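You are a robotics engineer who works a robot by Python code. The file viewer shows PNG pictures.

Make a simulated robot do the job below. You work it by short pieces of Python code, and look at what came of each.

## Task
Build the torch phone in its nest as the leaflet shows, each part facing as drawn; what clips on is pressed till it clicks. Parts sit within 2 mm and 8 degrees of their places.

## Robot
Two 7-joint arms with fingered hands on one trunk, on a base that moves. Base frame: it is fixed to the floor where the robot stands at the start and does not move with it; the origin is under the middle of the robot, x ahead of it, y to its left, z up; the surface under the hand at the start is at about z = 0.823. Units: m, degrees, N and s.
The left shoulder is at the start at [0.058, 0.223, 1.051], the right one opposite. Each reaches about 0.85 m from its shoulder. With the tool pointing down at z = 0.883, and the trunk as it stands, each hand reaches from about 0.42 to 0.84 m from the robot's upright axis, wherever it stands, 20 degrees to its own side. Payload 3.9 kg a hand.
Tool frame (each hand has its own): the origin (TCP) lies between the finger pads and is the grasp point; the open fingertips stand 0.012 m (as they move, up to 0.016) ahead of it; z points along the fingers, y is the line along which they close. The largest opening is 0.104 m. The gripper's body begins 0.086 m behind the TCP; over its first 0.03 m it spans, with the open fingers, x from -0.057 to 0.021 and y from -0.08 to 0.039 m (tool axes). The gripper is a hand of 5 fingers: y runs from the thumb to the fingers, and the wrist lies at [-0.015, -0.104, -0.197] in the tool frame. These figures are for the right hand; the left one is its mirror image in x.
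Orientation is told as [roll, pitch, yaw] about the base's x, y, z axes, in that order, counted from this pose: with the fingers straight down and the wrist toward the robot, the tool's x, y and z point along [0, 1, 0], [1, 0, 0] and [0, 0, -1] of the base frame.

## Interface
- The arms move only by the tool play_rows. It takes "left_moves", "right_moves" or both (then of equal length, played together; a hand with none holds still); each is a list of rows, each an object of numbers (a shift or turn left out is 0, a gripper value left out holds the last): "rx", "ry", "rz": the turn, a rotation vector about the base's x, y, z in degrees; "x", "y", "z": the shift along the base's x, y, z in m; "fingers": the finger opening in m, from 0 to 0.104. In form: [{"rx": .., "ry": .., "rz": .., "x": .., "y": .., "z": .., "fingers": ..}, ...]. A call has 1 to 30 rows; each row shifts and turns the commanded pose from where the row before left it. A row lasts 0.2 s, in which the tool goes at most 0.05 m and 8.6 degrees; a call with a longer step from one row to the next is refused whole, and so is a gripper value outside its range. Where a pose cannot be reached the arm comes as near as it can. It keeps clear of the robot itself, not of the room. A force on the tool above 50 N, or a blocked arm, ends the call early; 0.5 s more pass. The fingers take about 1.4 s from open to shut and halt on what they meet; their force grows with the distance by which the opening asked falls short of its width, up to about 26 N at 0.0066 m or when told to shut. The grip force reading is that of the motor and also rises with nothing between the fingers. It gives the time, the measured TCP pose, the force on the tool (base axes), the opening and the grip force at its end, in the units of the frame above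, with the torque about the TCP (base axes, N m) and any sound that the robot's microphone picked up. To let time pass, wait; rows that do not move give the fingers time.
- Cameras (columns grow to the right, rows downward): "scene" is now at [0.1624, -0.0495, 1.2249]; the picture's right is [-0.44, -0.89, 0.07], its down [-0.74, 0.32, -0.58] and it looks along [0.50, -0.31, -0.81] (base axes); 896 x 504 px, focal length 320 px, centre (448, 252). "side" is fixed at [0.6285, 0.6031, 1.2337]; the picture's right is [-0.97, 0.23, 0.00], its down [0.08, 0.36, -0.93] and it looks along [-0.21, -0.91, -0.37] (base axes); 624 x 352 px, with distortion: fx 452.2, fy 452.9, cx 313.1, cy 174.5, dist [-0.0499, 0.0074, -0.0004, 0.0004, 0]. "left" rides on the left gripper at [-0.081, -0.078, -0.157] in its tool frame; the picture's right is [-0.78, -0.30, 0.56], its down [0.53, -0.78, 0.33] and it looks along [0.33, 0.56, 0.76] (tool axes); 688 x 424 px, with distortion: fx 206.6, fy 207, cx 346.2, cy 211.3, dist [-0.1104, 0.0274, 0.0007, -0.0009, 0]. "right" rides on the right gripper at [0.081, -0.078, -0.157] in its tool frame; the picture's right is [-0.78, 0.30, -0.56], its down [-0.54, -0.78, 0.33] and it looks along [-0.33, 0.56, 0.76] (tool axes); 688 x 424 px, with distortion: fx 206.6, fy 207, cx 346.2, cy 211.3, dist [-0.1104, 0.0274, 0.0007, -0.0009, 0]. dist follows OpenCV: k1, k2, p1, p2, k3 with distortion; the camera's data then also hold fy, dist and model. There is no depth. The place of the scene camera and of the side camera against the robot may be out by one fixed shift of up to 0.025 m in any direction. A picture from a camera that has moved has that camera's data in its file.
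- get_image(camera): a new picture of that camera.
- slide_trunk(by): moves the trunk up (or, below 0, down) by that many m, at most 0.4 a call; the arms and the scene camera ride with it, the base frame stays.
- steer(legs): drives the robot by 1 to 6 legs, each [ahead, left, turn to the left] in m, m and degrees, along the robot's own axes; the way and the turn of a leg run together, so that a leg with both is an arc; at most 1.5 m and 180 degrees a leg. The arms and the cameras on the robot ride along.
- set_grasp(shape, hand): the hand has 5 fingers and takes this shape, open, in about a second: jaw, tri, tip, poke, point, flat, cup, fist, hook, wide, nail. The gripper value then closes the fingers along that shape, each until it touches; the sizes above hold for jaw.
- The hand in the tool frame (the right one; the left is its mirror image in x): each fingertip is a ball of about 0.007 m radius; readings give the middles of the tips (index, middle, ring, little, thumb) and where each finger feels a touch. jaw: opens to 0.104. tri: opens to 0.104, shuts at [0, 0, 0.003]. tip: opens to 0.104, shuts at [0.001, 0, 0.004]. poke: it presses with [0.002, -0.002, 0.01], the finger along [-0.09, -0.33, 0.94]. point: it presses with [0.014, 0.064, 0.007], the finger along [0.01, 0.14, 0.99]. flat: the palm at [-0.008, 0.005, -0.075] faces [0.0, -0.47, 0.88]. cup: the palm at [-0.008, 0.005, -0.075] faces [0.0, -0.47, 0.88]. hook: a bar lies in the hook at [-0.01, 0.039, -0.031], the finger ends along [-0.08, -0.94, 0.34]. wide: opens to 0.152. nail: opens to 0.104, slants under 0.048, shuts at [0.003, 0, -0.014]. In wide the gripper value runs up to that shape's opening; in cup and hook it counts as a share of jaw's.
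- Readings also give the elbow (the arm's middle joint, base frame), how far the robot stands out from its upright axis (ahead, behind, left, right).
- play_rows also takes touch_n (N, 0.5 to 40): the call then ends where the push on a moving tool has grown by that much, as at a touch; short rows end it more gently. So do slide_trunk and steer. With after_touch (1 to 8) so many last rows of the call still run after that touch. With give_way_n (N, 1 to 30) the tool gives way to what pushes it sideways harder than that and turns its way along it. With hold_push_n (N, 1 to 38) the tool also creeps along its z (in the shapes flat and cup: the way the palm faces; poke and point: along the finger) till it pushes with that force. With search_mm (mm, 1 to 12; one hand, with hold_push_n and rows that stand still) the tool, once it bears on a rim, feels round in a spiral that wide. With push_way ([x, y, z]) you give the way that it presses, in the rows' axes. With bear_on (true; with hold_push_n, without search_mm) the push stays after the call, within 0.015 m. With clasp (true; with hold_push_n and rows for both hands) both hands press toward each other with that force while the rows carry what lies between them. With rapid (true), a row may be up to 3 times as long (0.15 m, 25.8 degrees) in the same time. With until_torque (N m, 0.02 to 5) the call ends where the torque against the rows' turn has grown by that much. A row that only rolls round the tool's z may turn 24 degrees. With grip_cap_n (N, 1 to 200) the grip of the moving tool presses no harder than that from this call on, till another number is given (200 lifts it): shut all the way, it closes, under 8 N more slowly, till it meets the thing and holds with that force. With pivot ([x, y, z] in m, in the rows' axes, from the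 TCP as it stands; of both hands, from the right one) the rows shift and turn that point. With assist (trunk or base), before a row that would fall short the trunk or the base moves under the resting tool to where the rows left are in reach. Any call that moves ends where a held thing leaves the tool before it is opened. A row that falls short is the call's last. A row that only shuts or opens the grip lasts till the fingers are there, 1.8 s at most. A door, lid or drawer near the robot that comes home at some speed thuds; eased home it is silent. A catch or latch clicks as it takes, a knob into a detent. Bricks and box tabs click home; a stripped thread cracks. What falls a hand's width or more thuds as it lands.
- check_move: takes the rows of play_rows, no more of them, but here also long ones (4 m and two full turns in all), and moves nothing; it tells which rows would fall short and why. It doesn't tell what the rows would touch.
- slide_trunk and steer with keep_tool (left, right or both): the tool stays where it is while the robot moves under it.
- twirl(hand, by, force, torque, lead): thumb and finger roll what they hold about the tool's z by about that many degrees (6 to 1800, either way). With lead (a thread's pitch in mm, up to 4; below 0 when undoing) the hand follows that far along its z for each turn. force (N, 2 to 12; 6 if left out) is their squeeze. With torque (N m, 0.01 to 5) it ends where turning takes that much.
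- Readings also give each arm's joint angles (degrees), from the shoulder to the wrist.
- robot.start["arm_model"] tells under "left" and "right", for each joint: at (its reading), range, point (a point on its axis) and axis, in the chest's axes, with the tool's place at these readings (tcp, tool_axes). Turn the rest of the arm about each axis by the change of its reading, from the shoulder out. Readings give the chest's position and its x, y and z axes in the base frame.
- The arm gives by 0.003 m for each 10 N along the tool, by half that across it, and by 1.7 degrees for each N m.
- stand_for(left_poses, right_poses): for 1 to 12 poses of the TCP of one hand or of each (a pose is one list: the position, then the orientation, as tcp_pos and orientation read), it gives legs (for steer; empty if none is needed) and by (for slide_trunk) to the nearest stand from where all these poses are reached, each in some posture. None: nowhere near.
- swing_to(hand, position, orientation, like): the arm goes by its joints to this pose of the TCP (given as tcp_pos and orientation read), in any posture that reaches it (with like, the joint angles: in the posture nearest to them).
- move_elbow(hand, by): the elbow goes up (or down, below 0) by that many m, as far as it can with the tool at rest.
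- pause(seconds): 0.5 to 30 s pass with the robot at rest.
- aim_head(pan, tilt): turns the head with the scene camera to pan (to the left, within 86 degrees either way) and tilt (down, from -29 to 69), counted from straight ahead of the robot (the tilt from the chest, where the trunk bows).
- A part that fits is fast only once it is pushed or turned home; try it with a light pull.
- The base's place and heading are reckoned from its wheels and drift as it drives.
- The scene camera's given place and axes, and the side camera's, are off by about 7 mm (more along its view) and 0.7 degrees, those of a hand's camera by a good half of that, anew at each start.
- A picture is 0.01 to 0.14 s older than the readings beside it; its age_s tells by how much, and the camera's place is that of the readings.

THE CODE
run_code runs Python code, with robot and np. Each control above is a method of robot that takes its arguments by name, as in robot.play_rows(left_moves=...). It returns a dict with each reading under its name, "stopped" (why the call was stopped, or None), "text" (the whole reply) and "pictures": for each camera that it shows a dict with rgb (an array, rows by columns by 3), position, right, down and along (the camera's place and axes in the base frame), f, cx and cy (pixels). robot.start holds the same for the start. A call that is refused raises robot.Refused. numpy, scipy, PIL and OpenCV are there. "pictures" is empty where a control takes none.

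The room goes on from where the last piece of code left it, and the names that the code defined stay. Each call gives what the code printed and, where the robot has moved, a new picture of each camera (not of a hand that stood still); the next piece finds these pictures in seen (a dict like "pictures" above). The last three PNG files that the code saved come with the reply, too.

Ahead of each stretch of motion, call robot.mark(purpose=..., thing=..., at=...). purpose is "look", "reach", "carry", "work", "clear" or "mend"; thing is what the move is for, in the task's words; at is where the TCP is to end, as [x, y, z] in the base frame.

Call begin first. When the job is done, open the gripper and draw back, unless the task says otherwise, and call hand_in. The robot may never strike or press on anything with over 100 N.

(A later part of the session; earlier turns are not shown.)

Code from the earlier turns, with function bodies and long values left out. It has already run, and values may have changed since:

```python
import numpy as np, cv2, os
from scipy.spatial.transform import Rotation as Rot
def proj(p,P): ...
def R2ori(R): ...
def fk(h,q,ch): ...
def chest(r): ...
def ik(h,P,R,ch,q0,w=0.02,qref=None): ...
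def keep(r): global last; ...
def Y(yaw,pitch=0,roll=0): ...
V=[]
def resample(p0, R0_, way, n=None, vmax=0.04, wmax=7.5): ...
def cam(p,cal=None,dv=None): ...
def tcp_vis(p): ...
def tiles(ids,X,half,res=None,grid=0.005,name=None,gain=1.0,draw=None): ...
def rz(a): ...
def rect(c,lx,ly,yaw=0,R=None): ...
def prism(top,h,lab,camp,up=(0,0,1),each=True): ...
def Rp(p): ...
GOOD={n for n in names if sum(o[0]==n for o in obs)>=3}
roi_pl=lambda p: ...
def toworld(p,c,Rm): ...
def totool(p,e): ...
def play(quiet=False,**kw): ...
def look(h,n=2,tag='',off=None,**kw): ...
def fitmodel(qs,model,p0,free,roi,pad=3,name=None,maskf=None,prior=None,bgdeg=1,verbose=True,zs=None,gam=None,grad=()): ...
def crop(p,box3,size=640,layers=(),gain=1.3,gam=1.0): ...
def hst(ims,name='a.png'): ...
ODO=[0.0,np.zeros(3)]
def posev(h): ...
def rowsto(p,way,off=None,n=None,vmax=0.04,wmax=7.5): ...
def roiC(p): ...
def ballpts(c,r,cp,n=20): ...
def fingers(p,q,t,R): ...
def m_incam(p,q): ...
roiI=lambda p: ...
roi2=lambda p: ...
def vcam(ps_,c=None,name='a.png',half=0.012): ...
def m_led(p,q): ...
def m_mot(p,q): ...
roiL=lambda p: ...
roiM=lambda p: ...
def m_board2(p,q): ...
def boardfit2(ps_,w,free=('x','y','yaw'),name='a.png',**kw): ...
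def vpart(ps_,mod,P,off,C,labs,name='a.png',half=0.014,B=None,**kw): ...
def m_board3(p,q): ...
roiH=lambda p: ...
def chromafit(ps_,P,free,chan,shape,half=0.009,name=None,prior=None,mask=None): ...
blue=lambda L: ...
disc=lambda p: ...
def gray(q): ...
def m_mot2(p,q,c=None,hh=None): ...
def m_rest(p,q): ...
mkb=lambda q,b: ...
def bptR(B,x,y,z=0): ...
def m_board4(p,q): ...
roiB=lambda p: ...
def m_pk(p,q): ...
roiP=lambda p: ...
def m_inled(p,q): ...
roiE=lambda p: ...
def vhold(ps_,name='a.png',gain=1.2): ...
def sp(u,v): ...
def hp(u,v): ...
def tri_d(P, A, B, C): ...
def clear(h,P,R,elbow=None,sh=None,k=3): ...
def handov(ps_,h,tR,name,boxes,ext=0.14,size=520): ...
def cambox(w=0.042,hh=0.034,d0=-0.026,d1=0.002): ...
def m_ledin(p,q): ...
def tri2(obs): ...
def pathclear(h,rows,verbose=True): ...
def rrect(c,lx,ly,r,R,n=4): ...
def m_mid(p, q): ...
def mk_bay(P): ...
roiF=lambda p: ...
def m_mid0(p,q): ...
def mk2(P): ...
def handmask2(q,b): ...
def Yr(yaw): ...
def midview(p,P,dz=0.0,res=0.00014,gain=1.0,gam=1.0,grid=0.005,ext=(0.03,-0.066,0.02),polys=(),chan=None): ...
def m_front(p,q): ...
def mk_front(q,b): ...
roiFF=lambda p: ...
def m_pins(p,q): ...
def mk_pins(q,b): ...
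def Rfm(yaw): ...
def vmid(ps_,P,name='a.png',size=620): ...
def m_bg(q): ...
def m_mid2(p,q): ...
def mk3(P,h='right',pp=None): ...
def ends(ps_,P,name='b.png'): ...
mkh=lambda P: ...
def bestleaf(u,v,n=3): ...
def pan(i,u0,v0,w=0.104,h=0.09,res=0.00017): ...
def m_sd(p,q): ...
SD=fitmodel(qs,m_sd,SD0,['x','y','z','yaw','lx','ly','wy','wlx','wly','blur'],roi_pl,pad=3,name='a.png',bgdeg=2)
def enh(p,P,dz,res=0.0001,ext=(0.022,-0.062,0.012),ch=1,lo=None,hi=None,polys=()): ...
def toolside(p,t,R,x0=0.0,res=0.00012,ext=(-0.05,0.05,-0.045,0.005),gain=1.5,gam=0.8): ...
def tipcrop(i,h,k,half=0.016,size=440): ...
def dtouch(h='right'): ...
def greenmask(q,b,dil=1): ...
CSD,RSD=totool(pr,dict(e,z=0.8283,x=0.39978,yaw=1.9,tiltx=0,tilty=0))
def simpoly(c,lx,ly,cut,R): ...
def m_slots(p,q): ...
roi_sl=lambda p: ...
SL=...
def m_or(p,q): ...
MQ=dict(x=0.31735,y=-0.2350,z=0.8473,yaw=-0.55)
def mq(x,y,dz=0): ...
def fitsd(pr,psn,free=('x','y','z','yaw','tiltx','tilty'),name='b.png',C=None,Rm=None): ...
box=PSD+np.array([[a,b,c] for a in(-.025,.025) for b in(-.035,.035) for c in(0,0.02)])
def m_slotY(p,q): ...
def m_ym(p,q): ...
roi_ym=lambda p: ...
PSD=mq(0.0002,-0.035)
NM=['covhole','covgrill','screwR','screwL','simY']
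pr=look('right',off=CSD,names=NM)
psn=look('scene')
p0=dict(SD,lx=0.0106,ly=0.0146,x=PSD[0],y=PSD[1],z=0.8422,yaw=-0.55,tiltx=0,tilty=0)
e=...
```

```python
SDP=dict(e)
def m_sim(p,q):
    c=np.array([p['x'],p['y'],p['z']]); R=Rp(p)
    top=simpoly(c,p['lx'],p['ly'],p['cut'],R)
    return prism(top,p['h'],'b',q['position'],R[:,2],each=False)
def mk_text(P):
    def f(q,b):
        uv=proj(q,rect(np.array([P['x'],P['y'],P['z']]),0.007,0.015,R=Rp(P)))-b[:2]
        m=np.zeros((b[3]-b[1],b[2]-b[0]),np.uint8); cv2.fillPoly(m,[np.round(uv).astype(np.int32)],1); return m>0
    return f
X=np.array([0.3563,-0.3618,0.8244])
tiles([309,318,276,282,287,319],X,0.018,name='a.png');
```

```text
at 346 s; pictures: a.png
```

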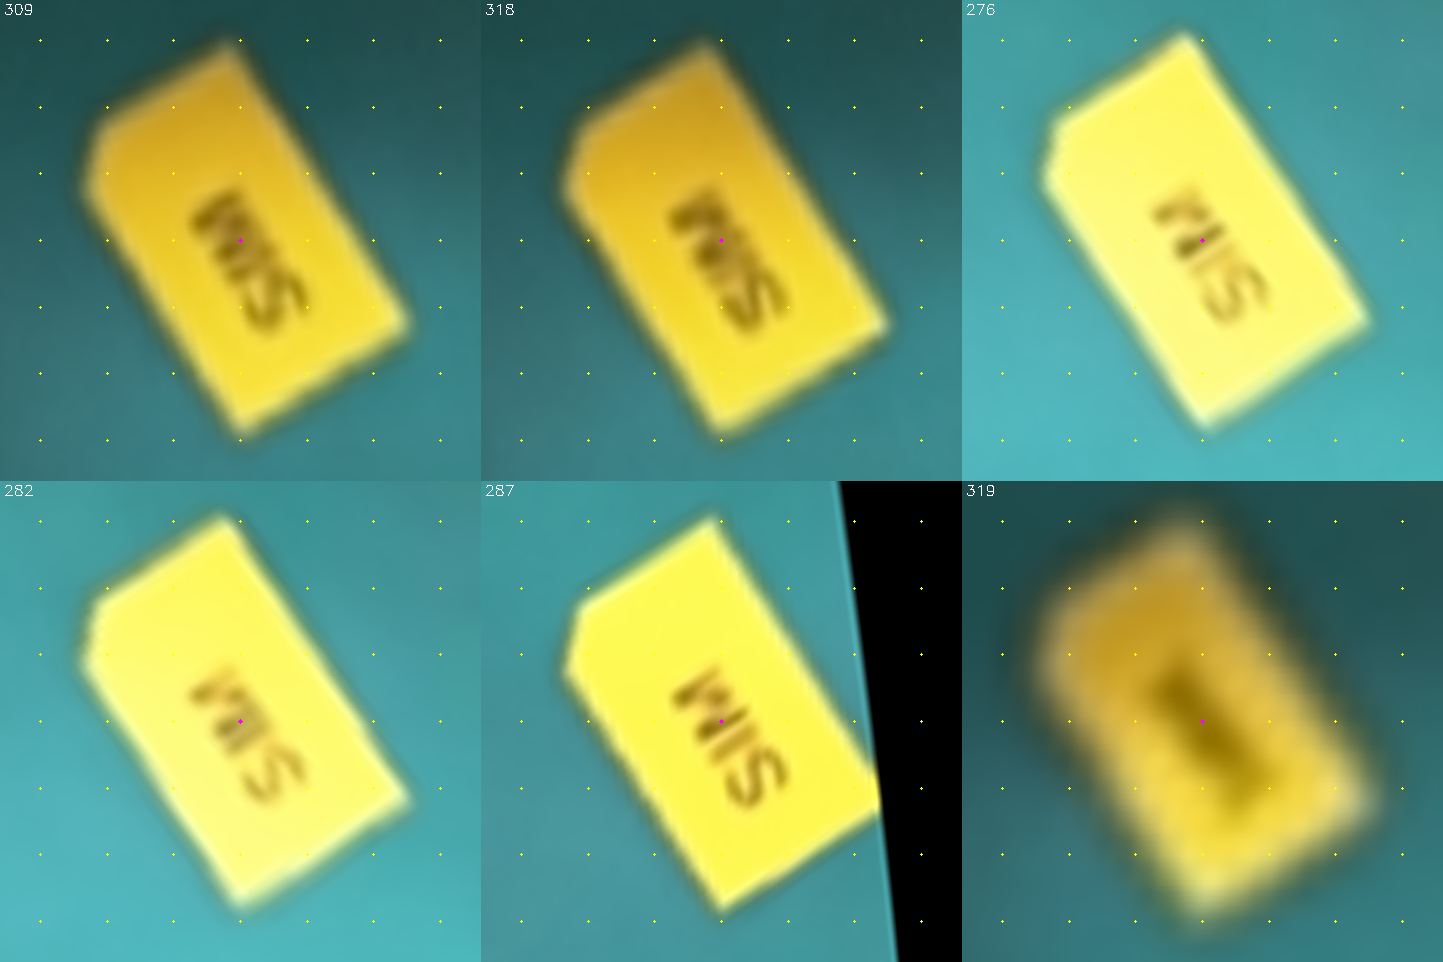

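```python
Y0=dict(x=0.3563,y=-0.3618,z=0.8244,yaw=122,lx=0.015,ly=0.025,cut=0.003,h=0.0008,blur=1.0)
qs=[cam(V[i]) for i in(309,318,276,282,287)]
SY=fitmodel(qs,m_sim,Y0,['x','y','z','yaw','lx','ly','cut'],roi_pl,pad=3,name='a.png',bgdeg=2,maskf=mk_text(Y0),grad=('b',))
for i in(309,318,276,282,287):
    print(i,end=' '); fitmodel([cam(V[i])],m_sim,dict(SY),['x','y','yaw'],roi_pl,pad=3,bgdeg=2,maskf=mk_text(Y0),grad=('b',))
print(last['right_joint angles'],[j['range'] for j in robot.start['arm_model']['right']['joints']] if 'joints' in robot.start['arm_model']['right'] else robot.start['arm_model']['right'])
```

```text
x=356.75(0.01) y=-361.47(0.01) z=823.78(0.04) yaw=122.79(0.05) lx=15.20(0.03) ly=25.17(0.03) cut=3.58(0.04) rms 6.6
309 x=356.68(0.03) y=-361.49(0.02) yaw=122.63(0.12) rms 5.4
318 x=356.62(0.03) y=-361.39(0.02) yaw=122.67(0.13) rms 5.9
276 x=356.73(0.02) y=-361.50(0.02) yaw=123.06(0.12) rms 6.3
282 x=356.73(0.02) y=-361.50(0.02) yaw=123.05(0.12) rms 6.7
287 x=356.80(0.02) y=-361.49(0.02) yaw=122.61(0.10) rms 7.1
[69.0, 41.1, -82.7, 107.6, 97.9, -59.6, -27.1] {'at': [51.96, 125.86, -14.92, 125.73, 116.68, -64.16, 22.92], 'range': [[-66.0, 170.0], [-23.0, 147.0], [-147.0, 147.0], [2.0, 144.0], [-164.0, 164.0], [-115.0, 115.0], [-172.0, 172.0]], 'point': [[0.0391, -0.1512, 0.0009], [0.0391, -0.2207, 0.001], [-0.0063, -0.3002, 0.0366], [-0.0971, -0.4889, 0.1324], [-0.01, -0.4698, 0.175], [0.1722, -0.3976, 0.2372], [0.2122, -0.3977, 0.1994]], 'axis': [[-0.0004, -1.0, 0.0022], [-0.6157, -0.0015, -0.788], [-0.462, -0.8094, 0.3625], [-0.4584, 0.5678, 0.6838], [0.8861, 0.3512, 0.3024], [0.2669, -0.9202, 0.2864], [0.7272, -0.0026, -0.6864]], 'slides': [False, False, False, False, False, False, False], 'tcp': [0.3083, -0.3832, 0.0602], 'tool_axes': [[0.0004, 1.0, -0.0034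], [0.9858, 0.0001, 0.1677], [0.1677, -0.0034, -0.9858]]}
at 346 s; pictures: a.png
```

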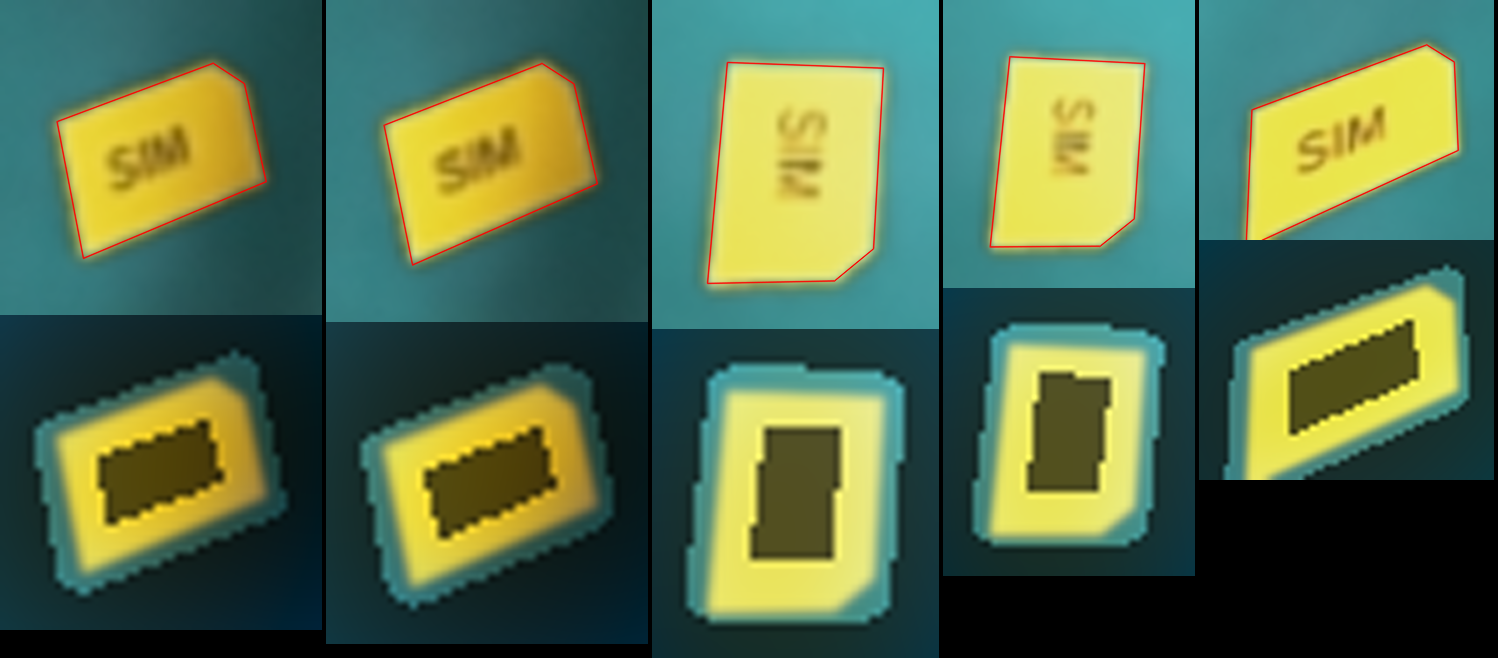

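```python
SL=fitmodel([cam(V[i]) for i in(287,291,299,304,306)],m_slots,dict(SL,z=0.8408),['x','y','yaw','sx','lx','ly','cut'],roi_sl,pad=1,bgdeg=2)
PSY=np.array([SL['x'],SL['y'],0.8408])+rz(-0.55)@[-SL['sx'],0,0]; PSB=np.array([SL['x'],SL['y'],0.8408])+rz(-0.55)@[SL['sx'],0,0]; print(PSY,PSB)
cy=np.array([SY['x'],SY['y'],0.8243])
t,R=tcp_vis(pr); c0=t+R@CSD
def chain(h,poses,off,verbose=True):
    q=np.array(last[h+'_joint angles']); ch=chest(last); A=rz(ODO[0]); t,R=posev(h); out=[]
    for (c,Rg) in poses:
        tt=np.array(c)-Rg@off; rows=resample(t,R,[(tt,Rg)]); worst=0; mc=999
        for w in rows:
            t=t+[w[k] for k in 'xyz']; R=Rot.from_rotvec(np.radians([w[k] for k in('rx','ry','rz')])).as_matrix()@R
            q,ep,er=ik(h,A.T@(t-ODO[1]),A.T@R,ch,q); worst=max(worst,ep+er)
            _,_,pts,_=fk(h,q,ch); mc=min(mc,clear(h,t,R,A@pts[3]+ODO[1],k=1)[0][0])
        if verbose: print('  ',np.round(c,3),np.round(R2ori(Rg)).tolist(),np.round(q).astype(int),'err %.1f clear %s'%(worst,mc),'elbow',np.round(pts[3],2))
for y0,y1 in((122.8,-0.55),(212.8,89.45),(32.8,-90.55)):
    print(y0,y1)
    chain('right',[(cy+[0,0,0.03],Y((y0+90)/2,1.3,13)),(cy,Y(y0,1.3,13)),(cy+[0,0,0.03],Y(y0,1.3,13)),(PSY+[0,0,0.02],Y((y0+y1)/2,1.3,13)),(PSY+[0,0,0.0075],Y(y1,1.3,13))],CSD)
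```

```text
x=317.33(0.01) y=-241.17(0.01) yaw=-0.69(0.05) sx=8.51(0.01) lx=13.36(0.03) ly=23.50(0.03) cut=3.33(0.05) rms 12.4
[ 0.30881711 -0.24108735  0.8408    ] [ 0.32583358 -0.2412507   0.8408    ]
122.8 -0.55
   [ 0.357 -0.361  0.854] [13.0, 1.0, 106.0] [ 70  45 -79  93 111 -78 -60] err 0.0 clear 30 elbow [ 0.23 -0.65  1.07]
   [ 0.357 -0.361  0.824] [13.0, 1.0, 123.0] [ 69  38 -82  86 110 -85 -75] err 0.0 clear 2 elbow [ 0.25 -0.62  1.05]
   [ 0.357 -0.361  0.854] [13.0, 1.0, 123.0] [ 72  39 -80  88 112 -87 -72] err 0.0 clear 32 elbow [ 0.25 -0.62  1.07]
   [ 0.309 -0.241  0.861] [13.0, 1.0, 61.0] [ 65  43 -81 121  70 -54  19] err 0.0 clear 33 elbow [ 0.22 -0.64  1.04]
   [ 0.309 -0.241  0.848] [13.0, 1.0, -1.0] [ 48  32 -76 134  18 -94  90] err 0.0 clear 26 elbow [ 0.2  -0.59  0.96]
212.8 89.45
   [ 0.357 -0.361  0.854] [13.0, 1.0, 151.0] [  75   31  -84   83  109 -101  -93] err 0.0 clear 29 elbow [ 0.28 -0.58  1.07]
   [ 0.357 -0.361  0.824] [13.0, 1.0, -147.0] [  78   21  -97   90   90 -113 -135] err 0.0 clear 2 elbow [ 0.3  -0.53  1.08]
   [ 0.357 -0.361  0.854] [13.0, 1.0, -147.0] [  82   21  -97   93   94 -114 -134] err 0.0 clear 32 elbow [ 0.3  -0.53  1.1 ]
   [ 0.309 -0.241  0.861] [13.0, 1.0, 151.0] [ 76  17 -87  87 111 -93 -77] err 0.0 clear 33 elbow [ 0.3  -0.51  1.07]
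   [ 0.309 -0.241  0.848] [13.0, 1.0, 89.0] [ 70  38 -85 108  96 -57 -23] err 0.0 clear 26 elbow [ 0.25 -0.62  1.06]
32.8 -90.55
   [ 0.357 -0.361  0.854] [13.0, 1.0, 61.0] [ 67  59 -80 112  93 -50 -12] err 0.0 clear 29 elbow [ 0.17 -0.7   1.08]
   [ 0.357 -0.361  0.824] [13.0, 1.0, 33.0] [ 58  61 -79 121  57 -44  36] err 0.0 clear 2 elbow [ 0.14 -0.71  1.06]
   [ 0.357 -0.361  0.854] [13.0, 1.0, 33.0] [ 61  63 -77 124  61 -48  36] err 0.0 clear 32 elbow [ 0.14 -0.72  1.07]
   [ 0.309 -0.241  0.861] [13.0, 1.0, -29.0] [  66   21  -92  131   27 -114  132] err 0.0 clear 33 elbow [ 0.27 -0.53  1.01]
   [ 0.309 -0.241  0.848] [13.0, 1.0, -91.0] [  78   11  -95  104   69 -114  171] err 51.2 clear 26 elbow [ 0.31 -0.48  1.07]
at 346 s; pictures: none, as the robot has not moved
```

```python
OFFY=np.array([-0.0003,-0.0013,-0.0083])
RY=Y(122.8,1.3,13)
robot.mark(purpose='reach',thing='yellow SIM card',at=[0.357,-0.361,0.816])
t,R=tcp_vis(pr); c0=t+R@OFFY
rows=rowsto(pr,[(c0+[0.002,-0.006,0.008],R,0.021),(np.array([0.348,-0.345,0.855]),Y(114,1.3,13),0.021),(cy+[-0.001,0.002,0.014],RY,0.021),(cy+[0,0,0.0045],RY,0.021)],off=OFFY,vmax=0.025)
print(len(rows))
r=play(right_moves=rows,grip_cap_n=5)
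pr=look('right',off=OFFY,names=['covhole','covgrill','screwR','screwL']); psn=look('scene')
e=fitmodel([cam(pr)],m_sim,dict(SY),['x','y','yaw'],roi_pl,pad=3,bgdeg=2,maskf=lambda q,b:mk_text(Y0)(q,b)|greenmask(q,b),grad=('b',),name='b.png')
p0=dict(SDP,tiltx=0,tilty=0)
e2=fitmodel([cam(V[318]),cam(pr),cam(psn),cam(V[319])],m_sd,p0,['x','y','z','yaw','tiltx','tilty'],roi_pl,pad=2,bgdeg=2,maskf=greenmask,name='c.png')
```

```text
6
t=347.9 stopped=None
 right pos [0.3517, -0.358, 0.821] ori [12.9, 1.4, 123.9] F [0.6, 0.1, -1.0] meanF None gap 0.0217 grip 0.1
   tips [0.0029, 0.0176, -0.014] [0.0019, -0.0195, -0.0151] touch None
view 321 right n 1 med 0.09 max 0.09 edges 44 0.05 [-0.06  0.08 -0.9 ] [-1.5 -4.3 -0.6] ['covhole']
  tcp [ 0.3544 -0.362   0.8214] [13.05, 1.47, 123.2] point [ 0.35682 -0.36175  0.82946] vis-cmd [-1.2  0.2 -1.5]
view 322 scene n 25 med 0.08 max 0.39 edges 79 0.11 [-0.05  0.   -0.85] [ 3.5  1.2 -0.3] ['screwL', 'screwR', 'covhole', 'spudL', 'spudR']
x=357.16(0.37) y=-360.78(0.30) yaw=122.40(2.77) rms 4.9
x=316.95(0.07) y=-270.22(0.06) z=842.04(0.09) yaw=-1.25(0.71) tiltx=-8.88(0.79) tilty=0.17(1.17) rms 12.4
at 348 s; pictures: scene, right, side, b.png, c.png
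```

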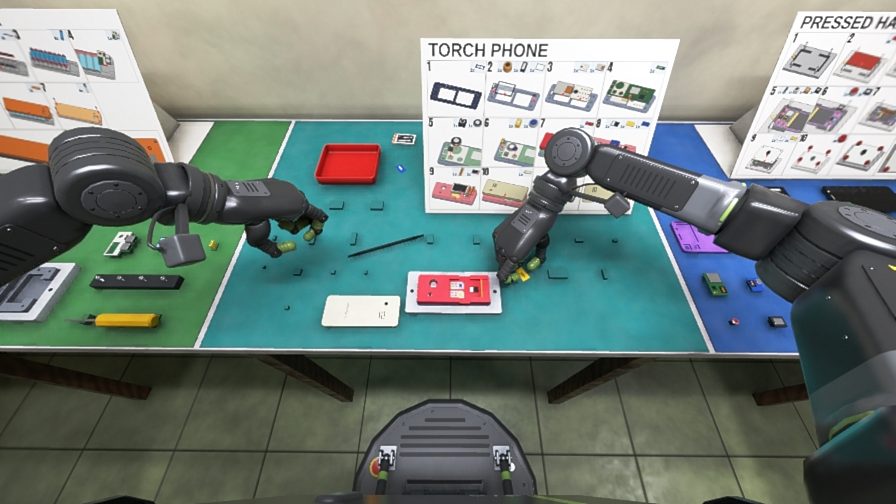

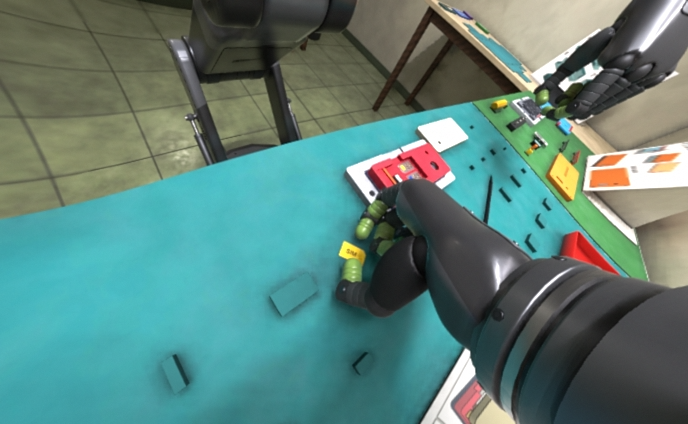

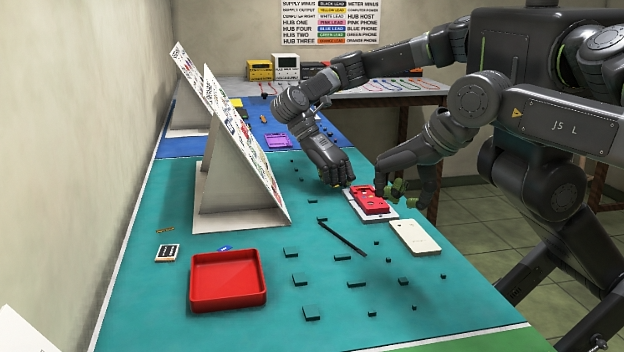

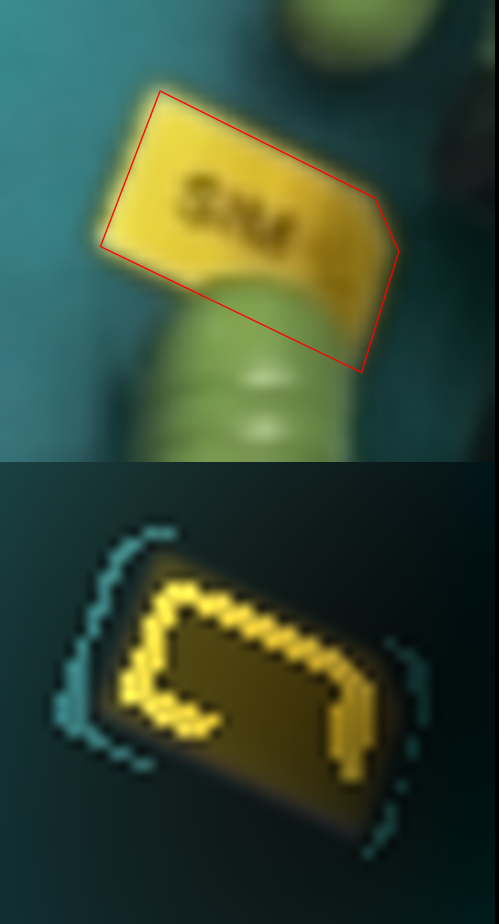

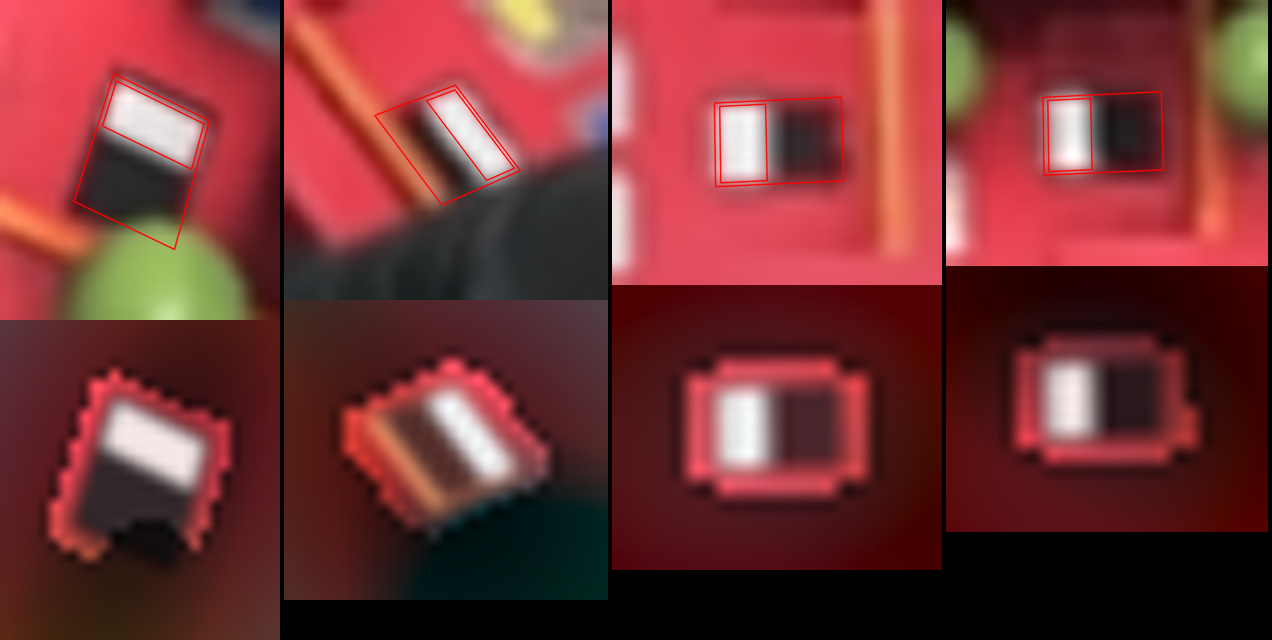

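```python
GOOD.discard('simY')
r=play(right_moves=[dict(z=-0.004),dict(),dict(),dict()],hold_push_n=3,push_way=[0,0,-1]); dtouch()
```

```text
t=349.1 stopped=None
 right pos [0.3525, -0.3577, 0.8156] ori [12.8, 1.4, 123.8] F [-1.1, -0.5, 3.8] meanF [-0.14, 0.36, 2.2] gap 0.0223 grip 0.0
   tips [0.0029, 0.0176, -0.014] [0.0019, -0.0195, -0.0151] touch [[-0.002, 0.0201, -0.0083], None, None, None, None]
   d [-4.9  2.5  5.7] None
at 349 s; pictures: scene, right, side
```

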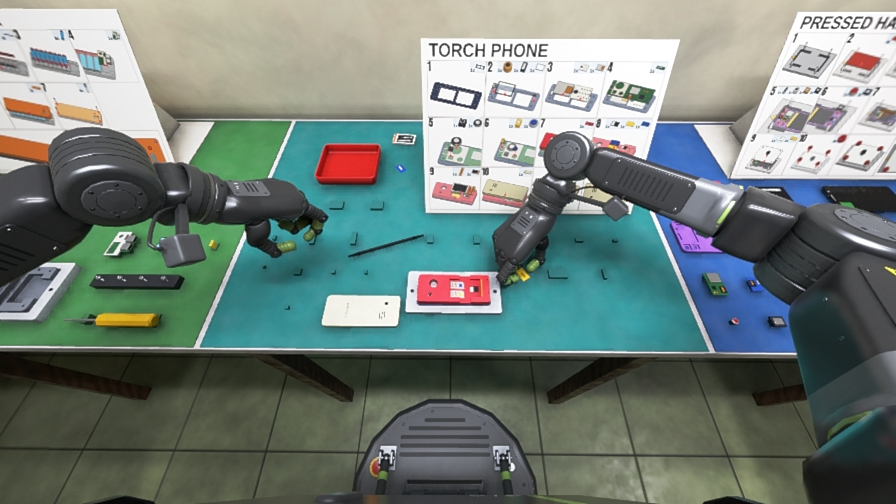

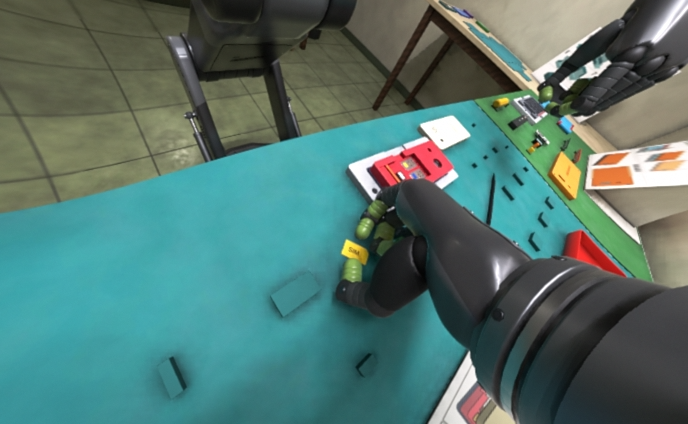

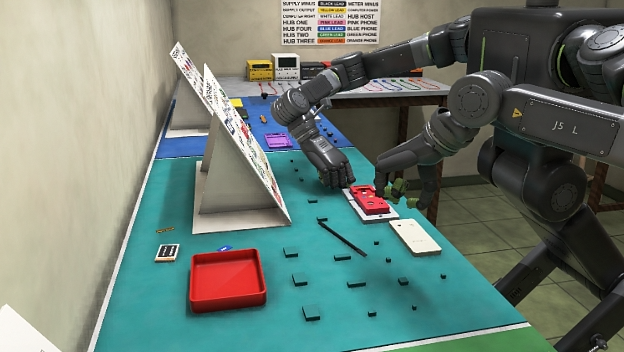

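```python
r=play(right_moves=[dict(rx=0.33,ry=0.22),dict(fingers=0.0),dict(),dict()],hold_push_n=3,push_way=[0,0,-1],grip_cap_n=2.5); dtouch()
```

```text
t=350.8 stopped=None
 right pos [0.351, -0.3577, 0.8164] ori [12.8, 1.3, 123.8] F [-0.1, -0.7, 2.7] meanF [-0.12, 0.13, 2.31] gap 0.0101 grip 2.4
   tips [0.0023, 0.0108, -0.013] [0.0033, -0.0145, -0.0153] touch [[-0.0012, 0.0098, -0.0078], None, None, None, [-0.0014, -0.0091, -0.007]]
   d [-3.5 -1.   5.2] [-4.7  5.4  8.3]
at 351 s; pictures: scene, right, side
```

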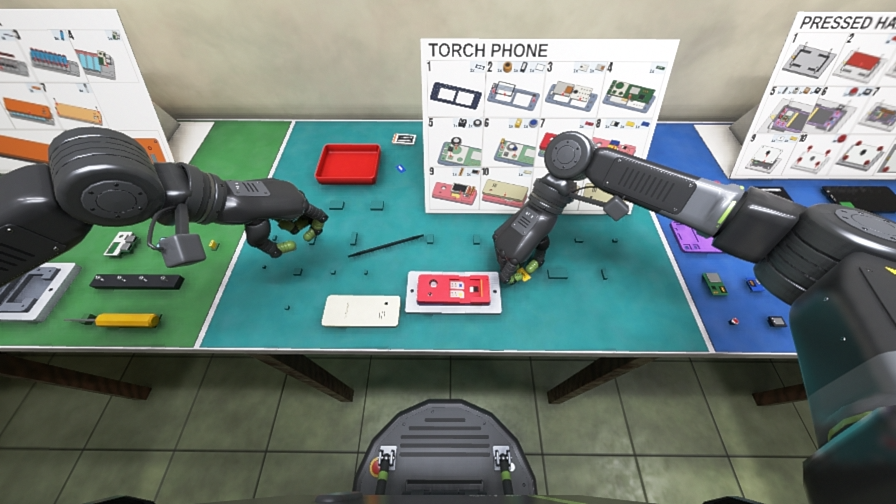

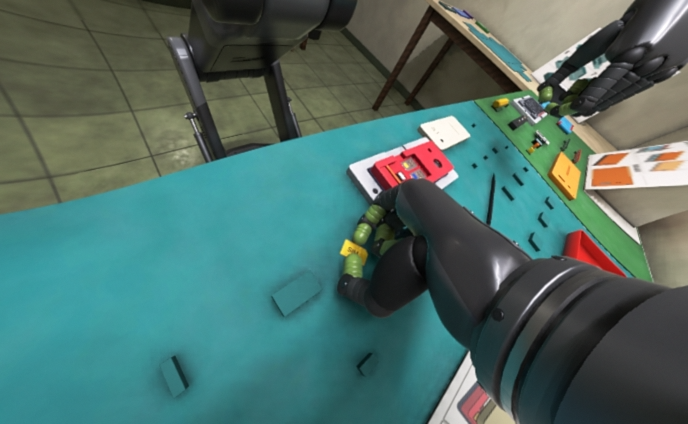

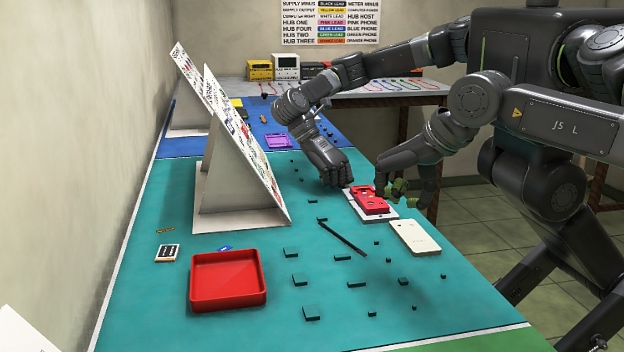

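```python
NM=['covhole','covgrill','screwR','screwL']
pr0=look('right',off=OFFY,names=NM)
robot.mark(purpose='carry',thing='yellow SIM card',at=[0.309,-0.241,0.840])
r=play(right_moves=[dict(z=0.0008),dict(z=0.001),dict(z=0.002),dict(z=0.003)]); dtouch()
pr=look('right',off=OFFY,names=NM); psn=look('scene')
def fingermask(q,b,dil=1):
    im=q['rgbf'][b[1]:b[3],b[0]:b[2]]; R_,G,B=im[...,0],im[...,1],im[...,2]
    m=((G>1.15*B+4)&(G>1.04*R_)&(R_>0.85*B)).astype(np.uint8)
    m=cv2.morphologyEx(m,cv2.MORPH_OPEN,np.ones((4,4),np.uint8))
    return cv2.dilate(m,cv2.getStructuringElement(cv2.MORPH_ELLIPSE,(2*dil+3,2*dil+3)))>0
e0=fitmodel([cam(pr0)],m_sim,dict(SY,z=0.8241),['x','y','yaw'],roi_pl,pad=3,bgdeg=2,maskf=lambda q,b:mk_text(Y0)(q,b)|fingermask(q,b),grad=('b',),name='a.png')
CY,RmY=totool(pr0,e0); print(CY)
p0=dict(e0); p0.update(toworld(pr,CY,RmY)); print({k:round(float(v),5) for k,v in toworld(pr,CY,RmY).items()})
e=fitmodel([cam(pr),cam(psn)],m_sim,p0,['x','y','z','yaw','tiltx','tilty'],roi_pl,pad=3,bgdeg=2,maskf=lambda q,b:mk_text(p0)(q,b)|fingermask(q,b),grad=('b',),name='b.png')
```

```text
view 323 right n 1 med 0.08 max 0.08 edges 44 0.06 [-0.03  0.04 -0.86] [-1.1 -4.4 -0.4] ['covhole']
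  tcp [ 0.3535 -0.3624  0.8153] [13.04, 1.25, 123.08] point [ 0.35589 -0.3622   0.82338] vis-cmd [0. 0. 0.]
t=352.0 stopped=None
 right pos [0.3538, -0.3581, 0.8215] ori [12.8, 1.3, 123.8] F [0.1, 0.1, 0.8] meanF None gap 0.0091 grip 2.2
   tips [0.0036, 0.0109, -0.0129] [0.0028, -0.0138, -0.0148] touch [[-0.001, 0.0056, -0.0066], None, None, None, [-0.001, -0.0085, -0.0072]]
   d [-4.6 -5.3  6.3] [-3.8  5.3  7.6]
view 324 right n 1 med 0.10 max 0.10 edges 46 0.06 [-0.14  0.07 -0.92] [-1.5 -4.6 -1.5] ['covhole']
  tcp [ 0.3545 -0.3619  0.8215] [13.1, 1.31, 123.06] point [ 0.35692 -0.36165  0.82959] vis-cmd [ 1.   0.5 -0.6]
view 325 scene n 25 med 0.08 max 0.38 edges 80 0.10 [-0.06 -0.01 -0.85] [ 3.5  1.3 -0.4] ['screwL', 'screwR', 'covhole', 'spudL', 'spudR']
x=355.72(0.05) y=-362.51(0.06) yaw=121.12(0.31) rms 6.5
[ 0.00016161 -0.00148375 -0.00892595]
{'x': 0.35675, 'y': -0.36196, 'z': 0.83031, 'tiltx': 0.06379, 'tilty': 0.0588, 'yaw': 121.10177}
x=356.54(0.05) y=-362.18(0.09) z=830.17(0.15) yaw=124.22(0.30) tiltx=1.25(0.54) tilty=0.97(0.97) rms 7.0
at 352 s; pictures: scene, right, side, a.png, b.png
```

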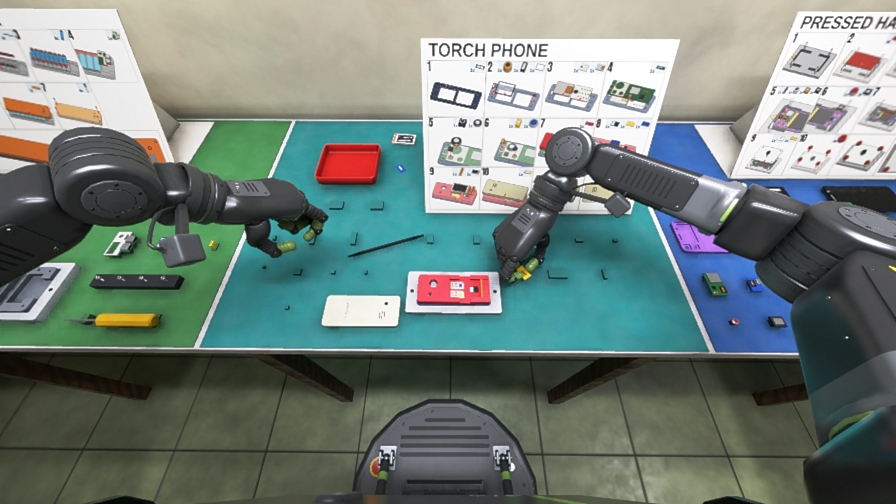

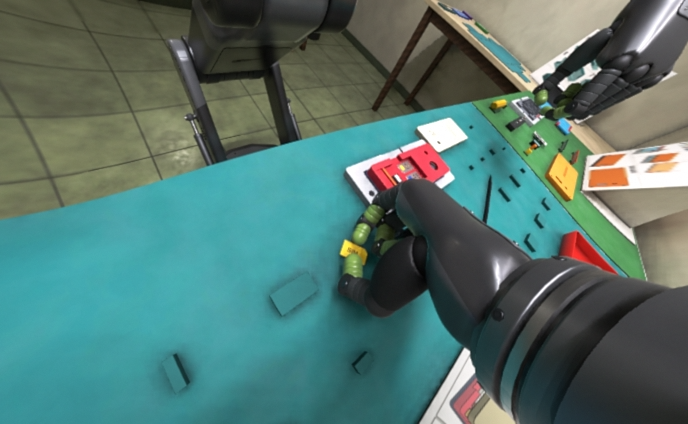

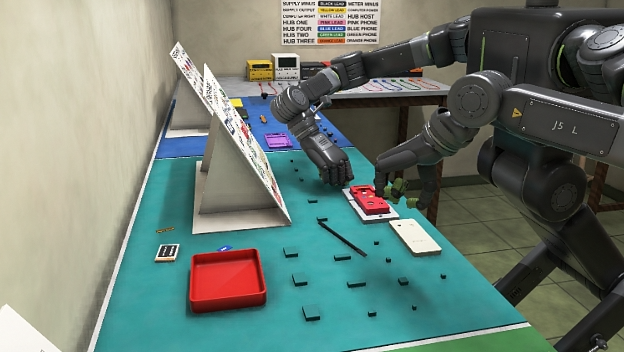

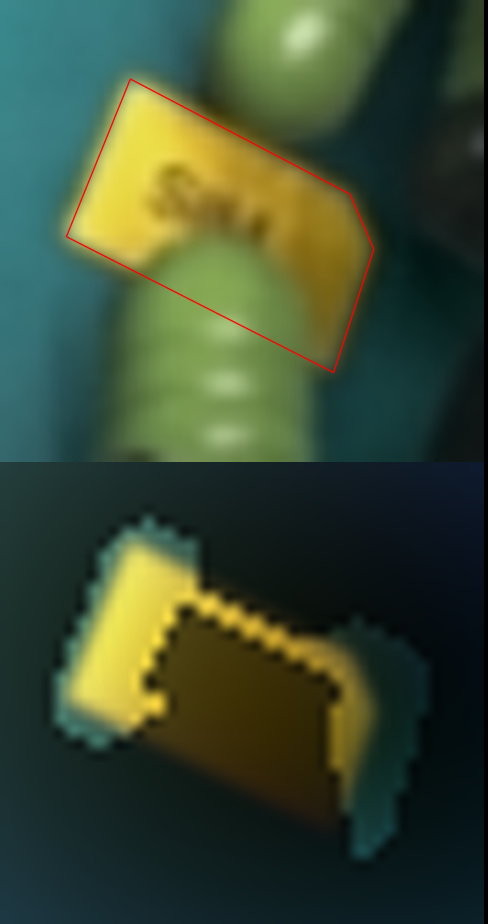

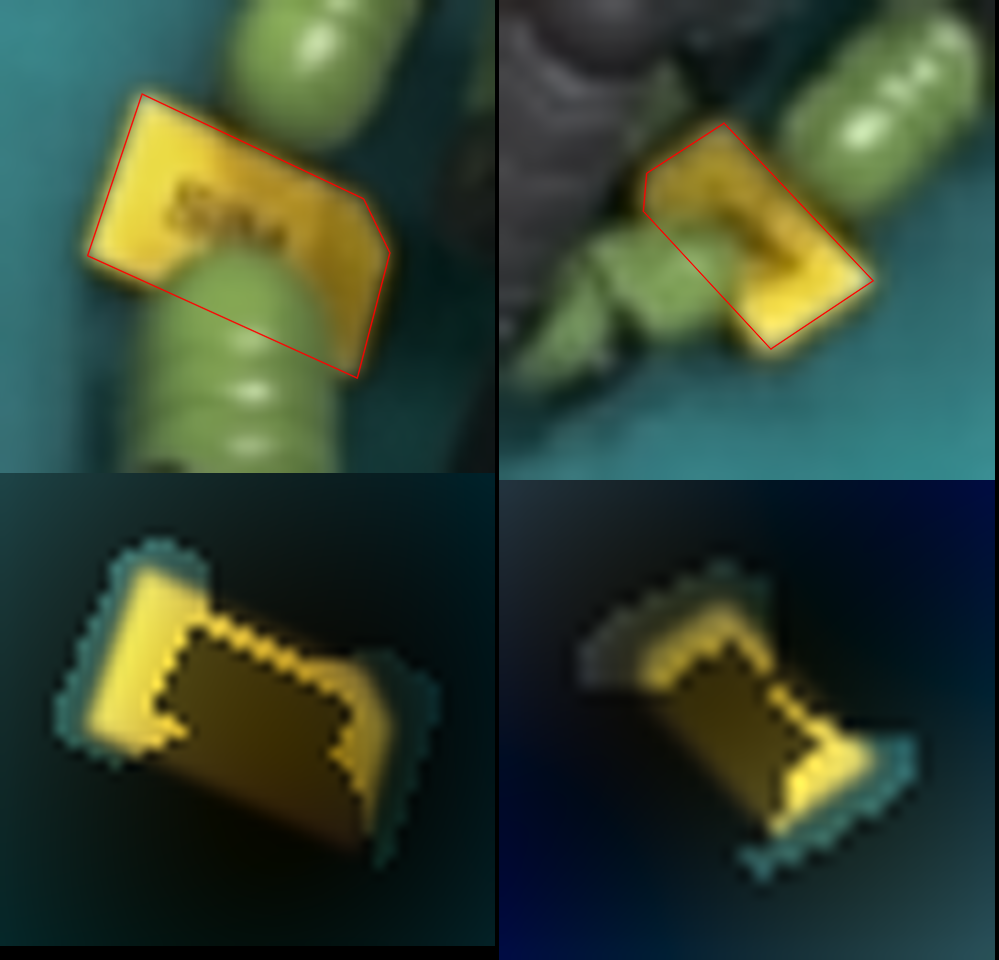

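```python
CY,RmY=totool(pr,dict(e,tiltx=0.6,tilty=0.4)); print(CY)
Rt=rz(-0.6)@RmY.T; print(R2ori(Rt))
t,R=tcp_vis(pr); c0=t+R@CY
def Rmid(Ra,Rb,a): return Rot.from_rotvec(Rot.from_matrix(Rb@Ra.T).as_rotvec()*a).as_matrix()@Ra
way=[(c0+[0,0.002,0.012],Rmid(R,Rt,0.06)),(c0+[-0.005,0.014,0.027],Rmid(R,Rt,0.2)),(np.r_[PSY[:2]+[0.008,-0.02],0.859],Rmid(R,Rt,0.78)),(np.r_[PSY[:2],0.853],Rt)]
rows=rowsto(pr,way,off=CY,vmax=0.02,wmax=8.0); print(len(rows)); print(min(pathclear('right',rows,False)))
r=play(right_moves=rows); dtouch()
pr=look('right',off=CY,names=NM); psn=look('scene'); pl=look('left')
def fitsim(qs,C,Rm,ph,free=('x','y','z','yaw','tiltx','tilty'),name='b.png',base=None,mask=None):
    p0=dict(base or SY); p0.update(toworld(ph,C,Rm)); print('pred',{k:round(float(v),5) for k,v in toworld(ph,C,Rm).items()})
    mf=mask or (lambda q,b:mk_text(p0)(q,b)|fingermask(q,b))
    return fitmodel(qs,m_sim,p0,list(free),roi_pl,pad=3,bgdeg=2,maskf=mf,grad=('b',),name=name,prior=dict(z=(p0['z'],0.0004),tiltx=(p0['tiltx'],3),tilty=(p0['tilty'],3)))
e=fitsim([cam(pr)],CY,RmY,pr)
box=PSY+np.array([[a,b,c] for a in(-.03,.03) for b in(-.035,.035) for c in(0,0.02)])
hst([crop(pr,box,size=600,gain=1.0),crop(psn,box,size=600,gain=1.0),crop(pl,box,size=500,gain=1.0)],'a.png')
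```

```text
[ 0.00042016 -0.00154994 -0.00871569]
[12.50995343  0.89387626 -1.77314667]
16
21
t=355.6 stopped=None
 right pos [0.3057, -0.2355, 0.845] ori [12.4, 0.5, -1.2] F [-0.2, -0.2, -1.1] meanF None gap 0.009 grip 2.9
   tips [0.0036, 0.0109, -0.0129] [0.0028, -0.0138, -0.0148] touch [[-0.0008, 0.007, -0.007], None, None, None, [-0.0015, -0.0091, -0.007]]
   d [-4.4 -3.9  5.9] [-4.3  4.7  7.8]
view 326 right n 3 med 0.02 max 0.03 edges 40 0.05 [-0.06 -0.08 -0.84] [ 5.2 -2.5  0.5] ['screwL', 'covhole', 'covgrill']
  tcp [ 0.3087 -0.2387  0.8461] [12.25, 0.51, -1.97] point [ 0.30715 -0.24012  0.85475] vis-cmd [1.2 2.1 1.2]
view 327 scene n 30 med 0.07 max 0.52 edges 43 0.18 [-0.07  0.06 -0.85] [ 4.   1.6 -0.8] ['covhole', 'spudL', 'spudR']
view 328 left n 25 med 0.09 max 0.29 edges 47 0.10 [-0.04 -0.11 -0.87] [ 6.9 -2.7 -0.4] ['screwL', 'covhole', 'covgrill', 'spudL', 'spudR']
  tcp [3.494e-01 4.000e-04 9.286e-01] [-0.09, -0.28, -49.75] point [ 0.34712 -0.00152  0.93556] vis-cmd [-0.5  0.3  0.4]
pred {'x': 0.30715, 'y': -0.24012, 'z': 0.85475, 'tiltx': -0.26847, 'tilty': -0.38265, 'yaw': -0.79502}
x=306.92(0.44) y=-240.06(0.30) z=854.50(0.88) yaw=-0.37(0.56) tiltx=0.41(0.95) tilty=0.23(1.57) rms 10.1
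at 356 s; pictures: scene, right, side, b.png, a.png
```

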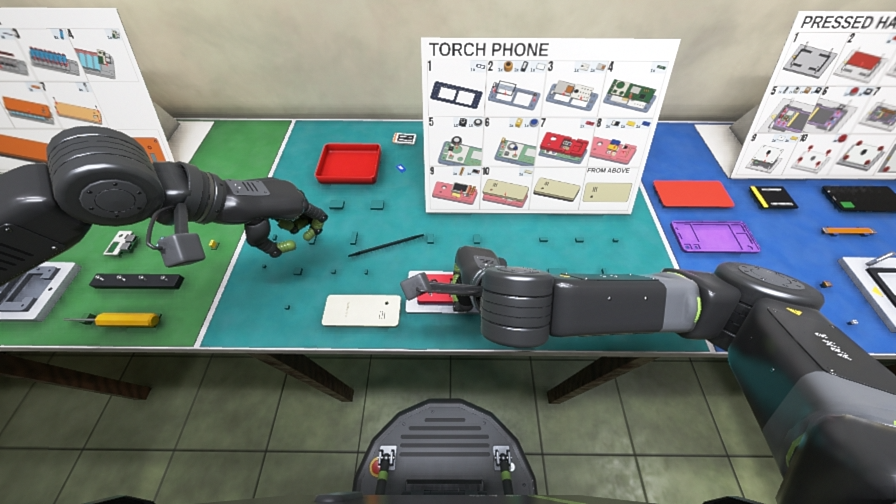

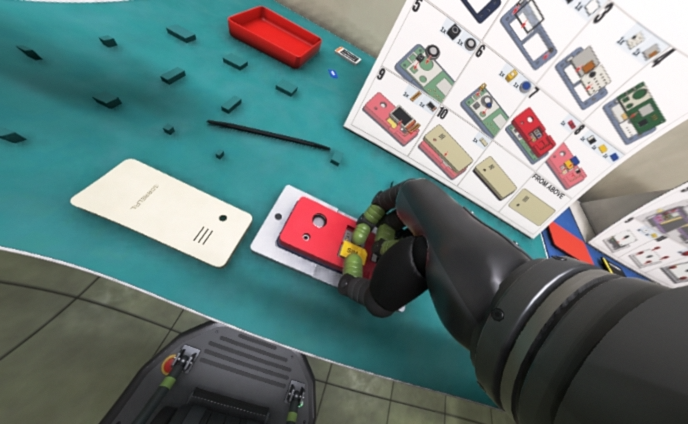

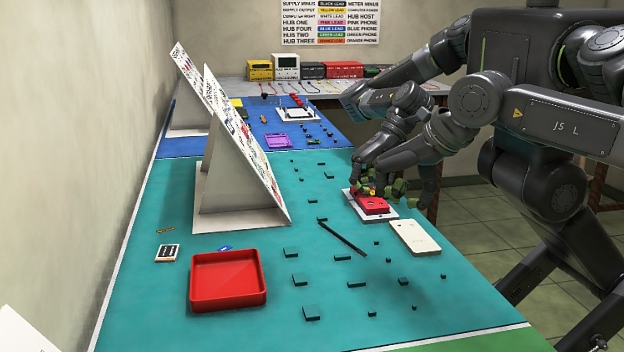

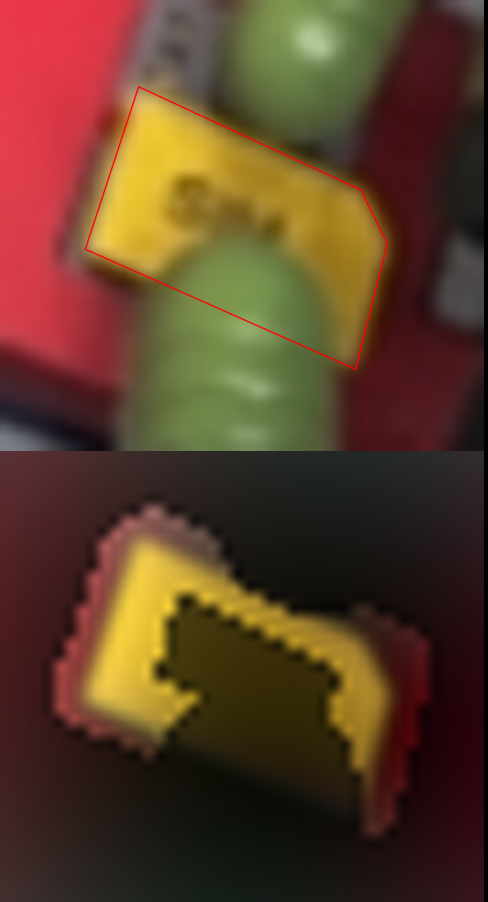

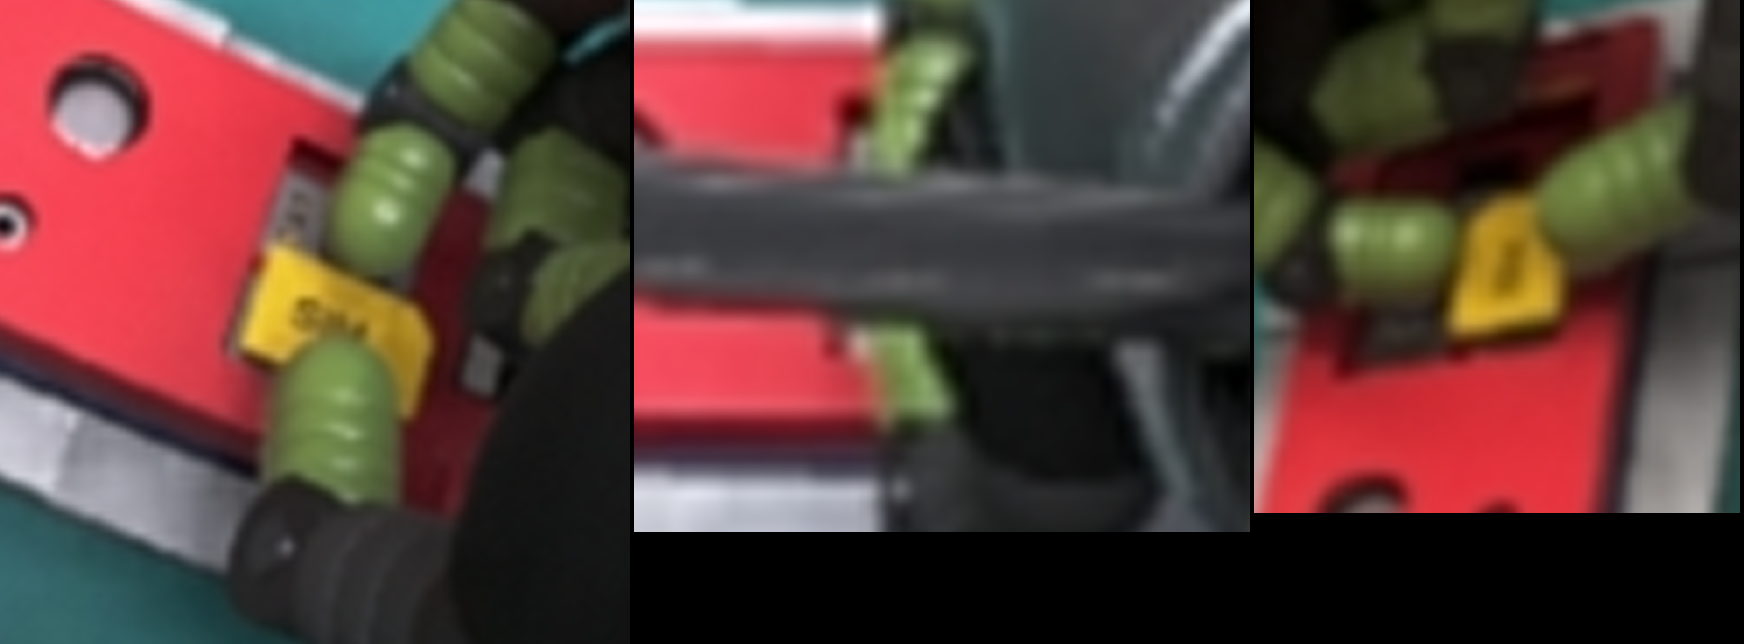

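```python
e=fitsim([cam(pr),cam(pl)],CY,RmY,pr)
def rim(p,c,r,dz=0,n=48,sign=1,half=0.0025):
    """edge points of a hole rim seen in redness"""
    q=cam(p); im=q['rgbf']; red=(im[...,0]-0.5*(im[...,1]+im[...,2])).astype(np.float32); out=[]
    for a in np.linspace(0,2*np.pi,n,endpoint=False):
        s=np.linspace(r-half,r+half,61); W=np.array(c)+np.c_[s*np.cos(a),s*np.sin(a),0*s]; uv=proj(q,W).astype(np.float32)
        v=cv2.remap(im[...,0].astype(np.float32),uv[None,:,0],uv[None,:,1],cv2.INTER_CUBIC)[0]
        out.append(v)
    return np.array(out)
ims=[]
for i in(287,299,306,pr['i'],pl['i'],322):
    ims.append(midview(V[i],MQ,dz=0,res=0.00012,gain=1.0,ext=(0.03,0.0,0.066)))
hst(ims[:3],'a.png'); hst(ims[3:],'c.png')
```

```text
pred {'x': 0.30715, 'y': -0.24012, 'z': 0.85475, 'tiltx': -0.26847, 'tilty': -0.38265, 'yaw': -0.79502}
x=307.51(0.17) y=-240.44(0.14) z=853.35(0.36) yaw=-0.30(0.48) tiltx=-0.35(0.78) tilty=1.37(1.19) rms 9.2
at 356 s; pictures: b.png, a.png, c.png
```

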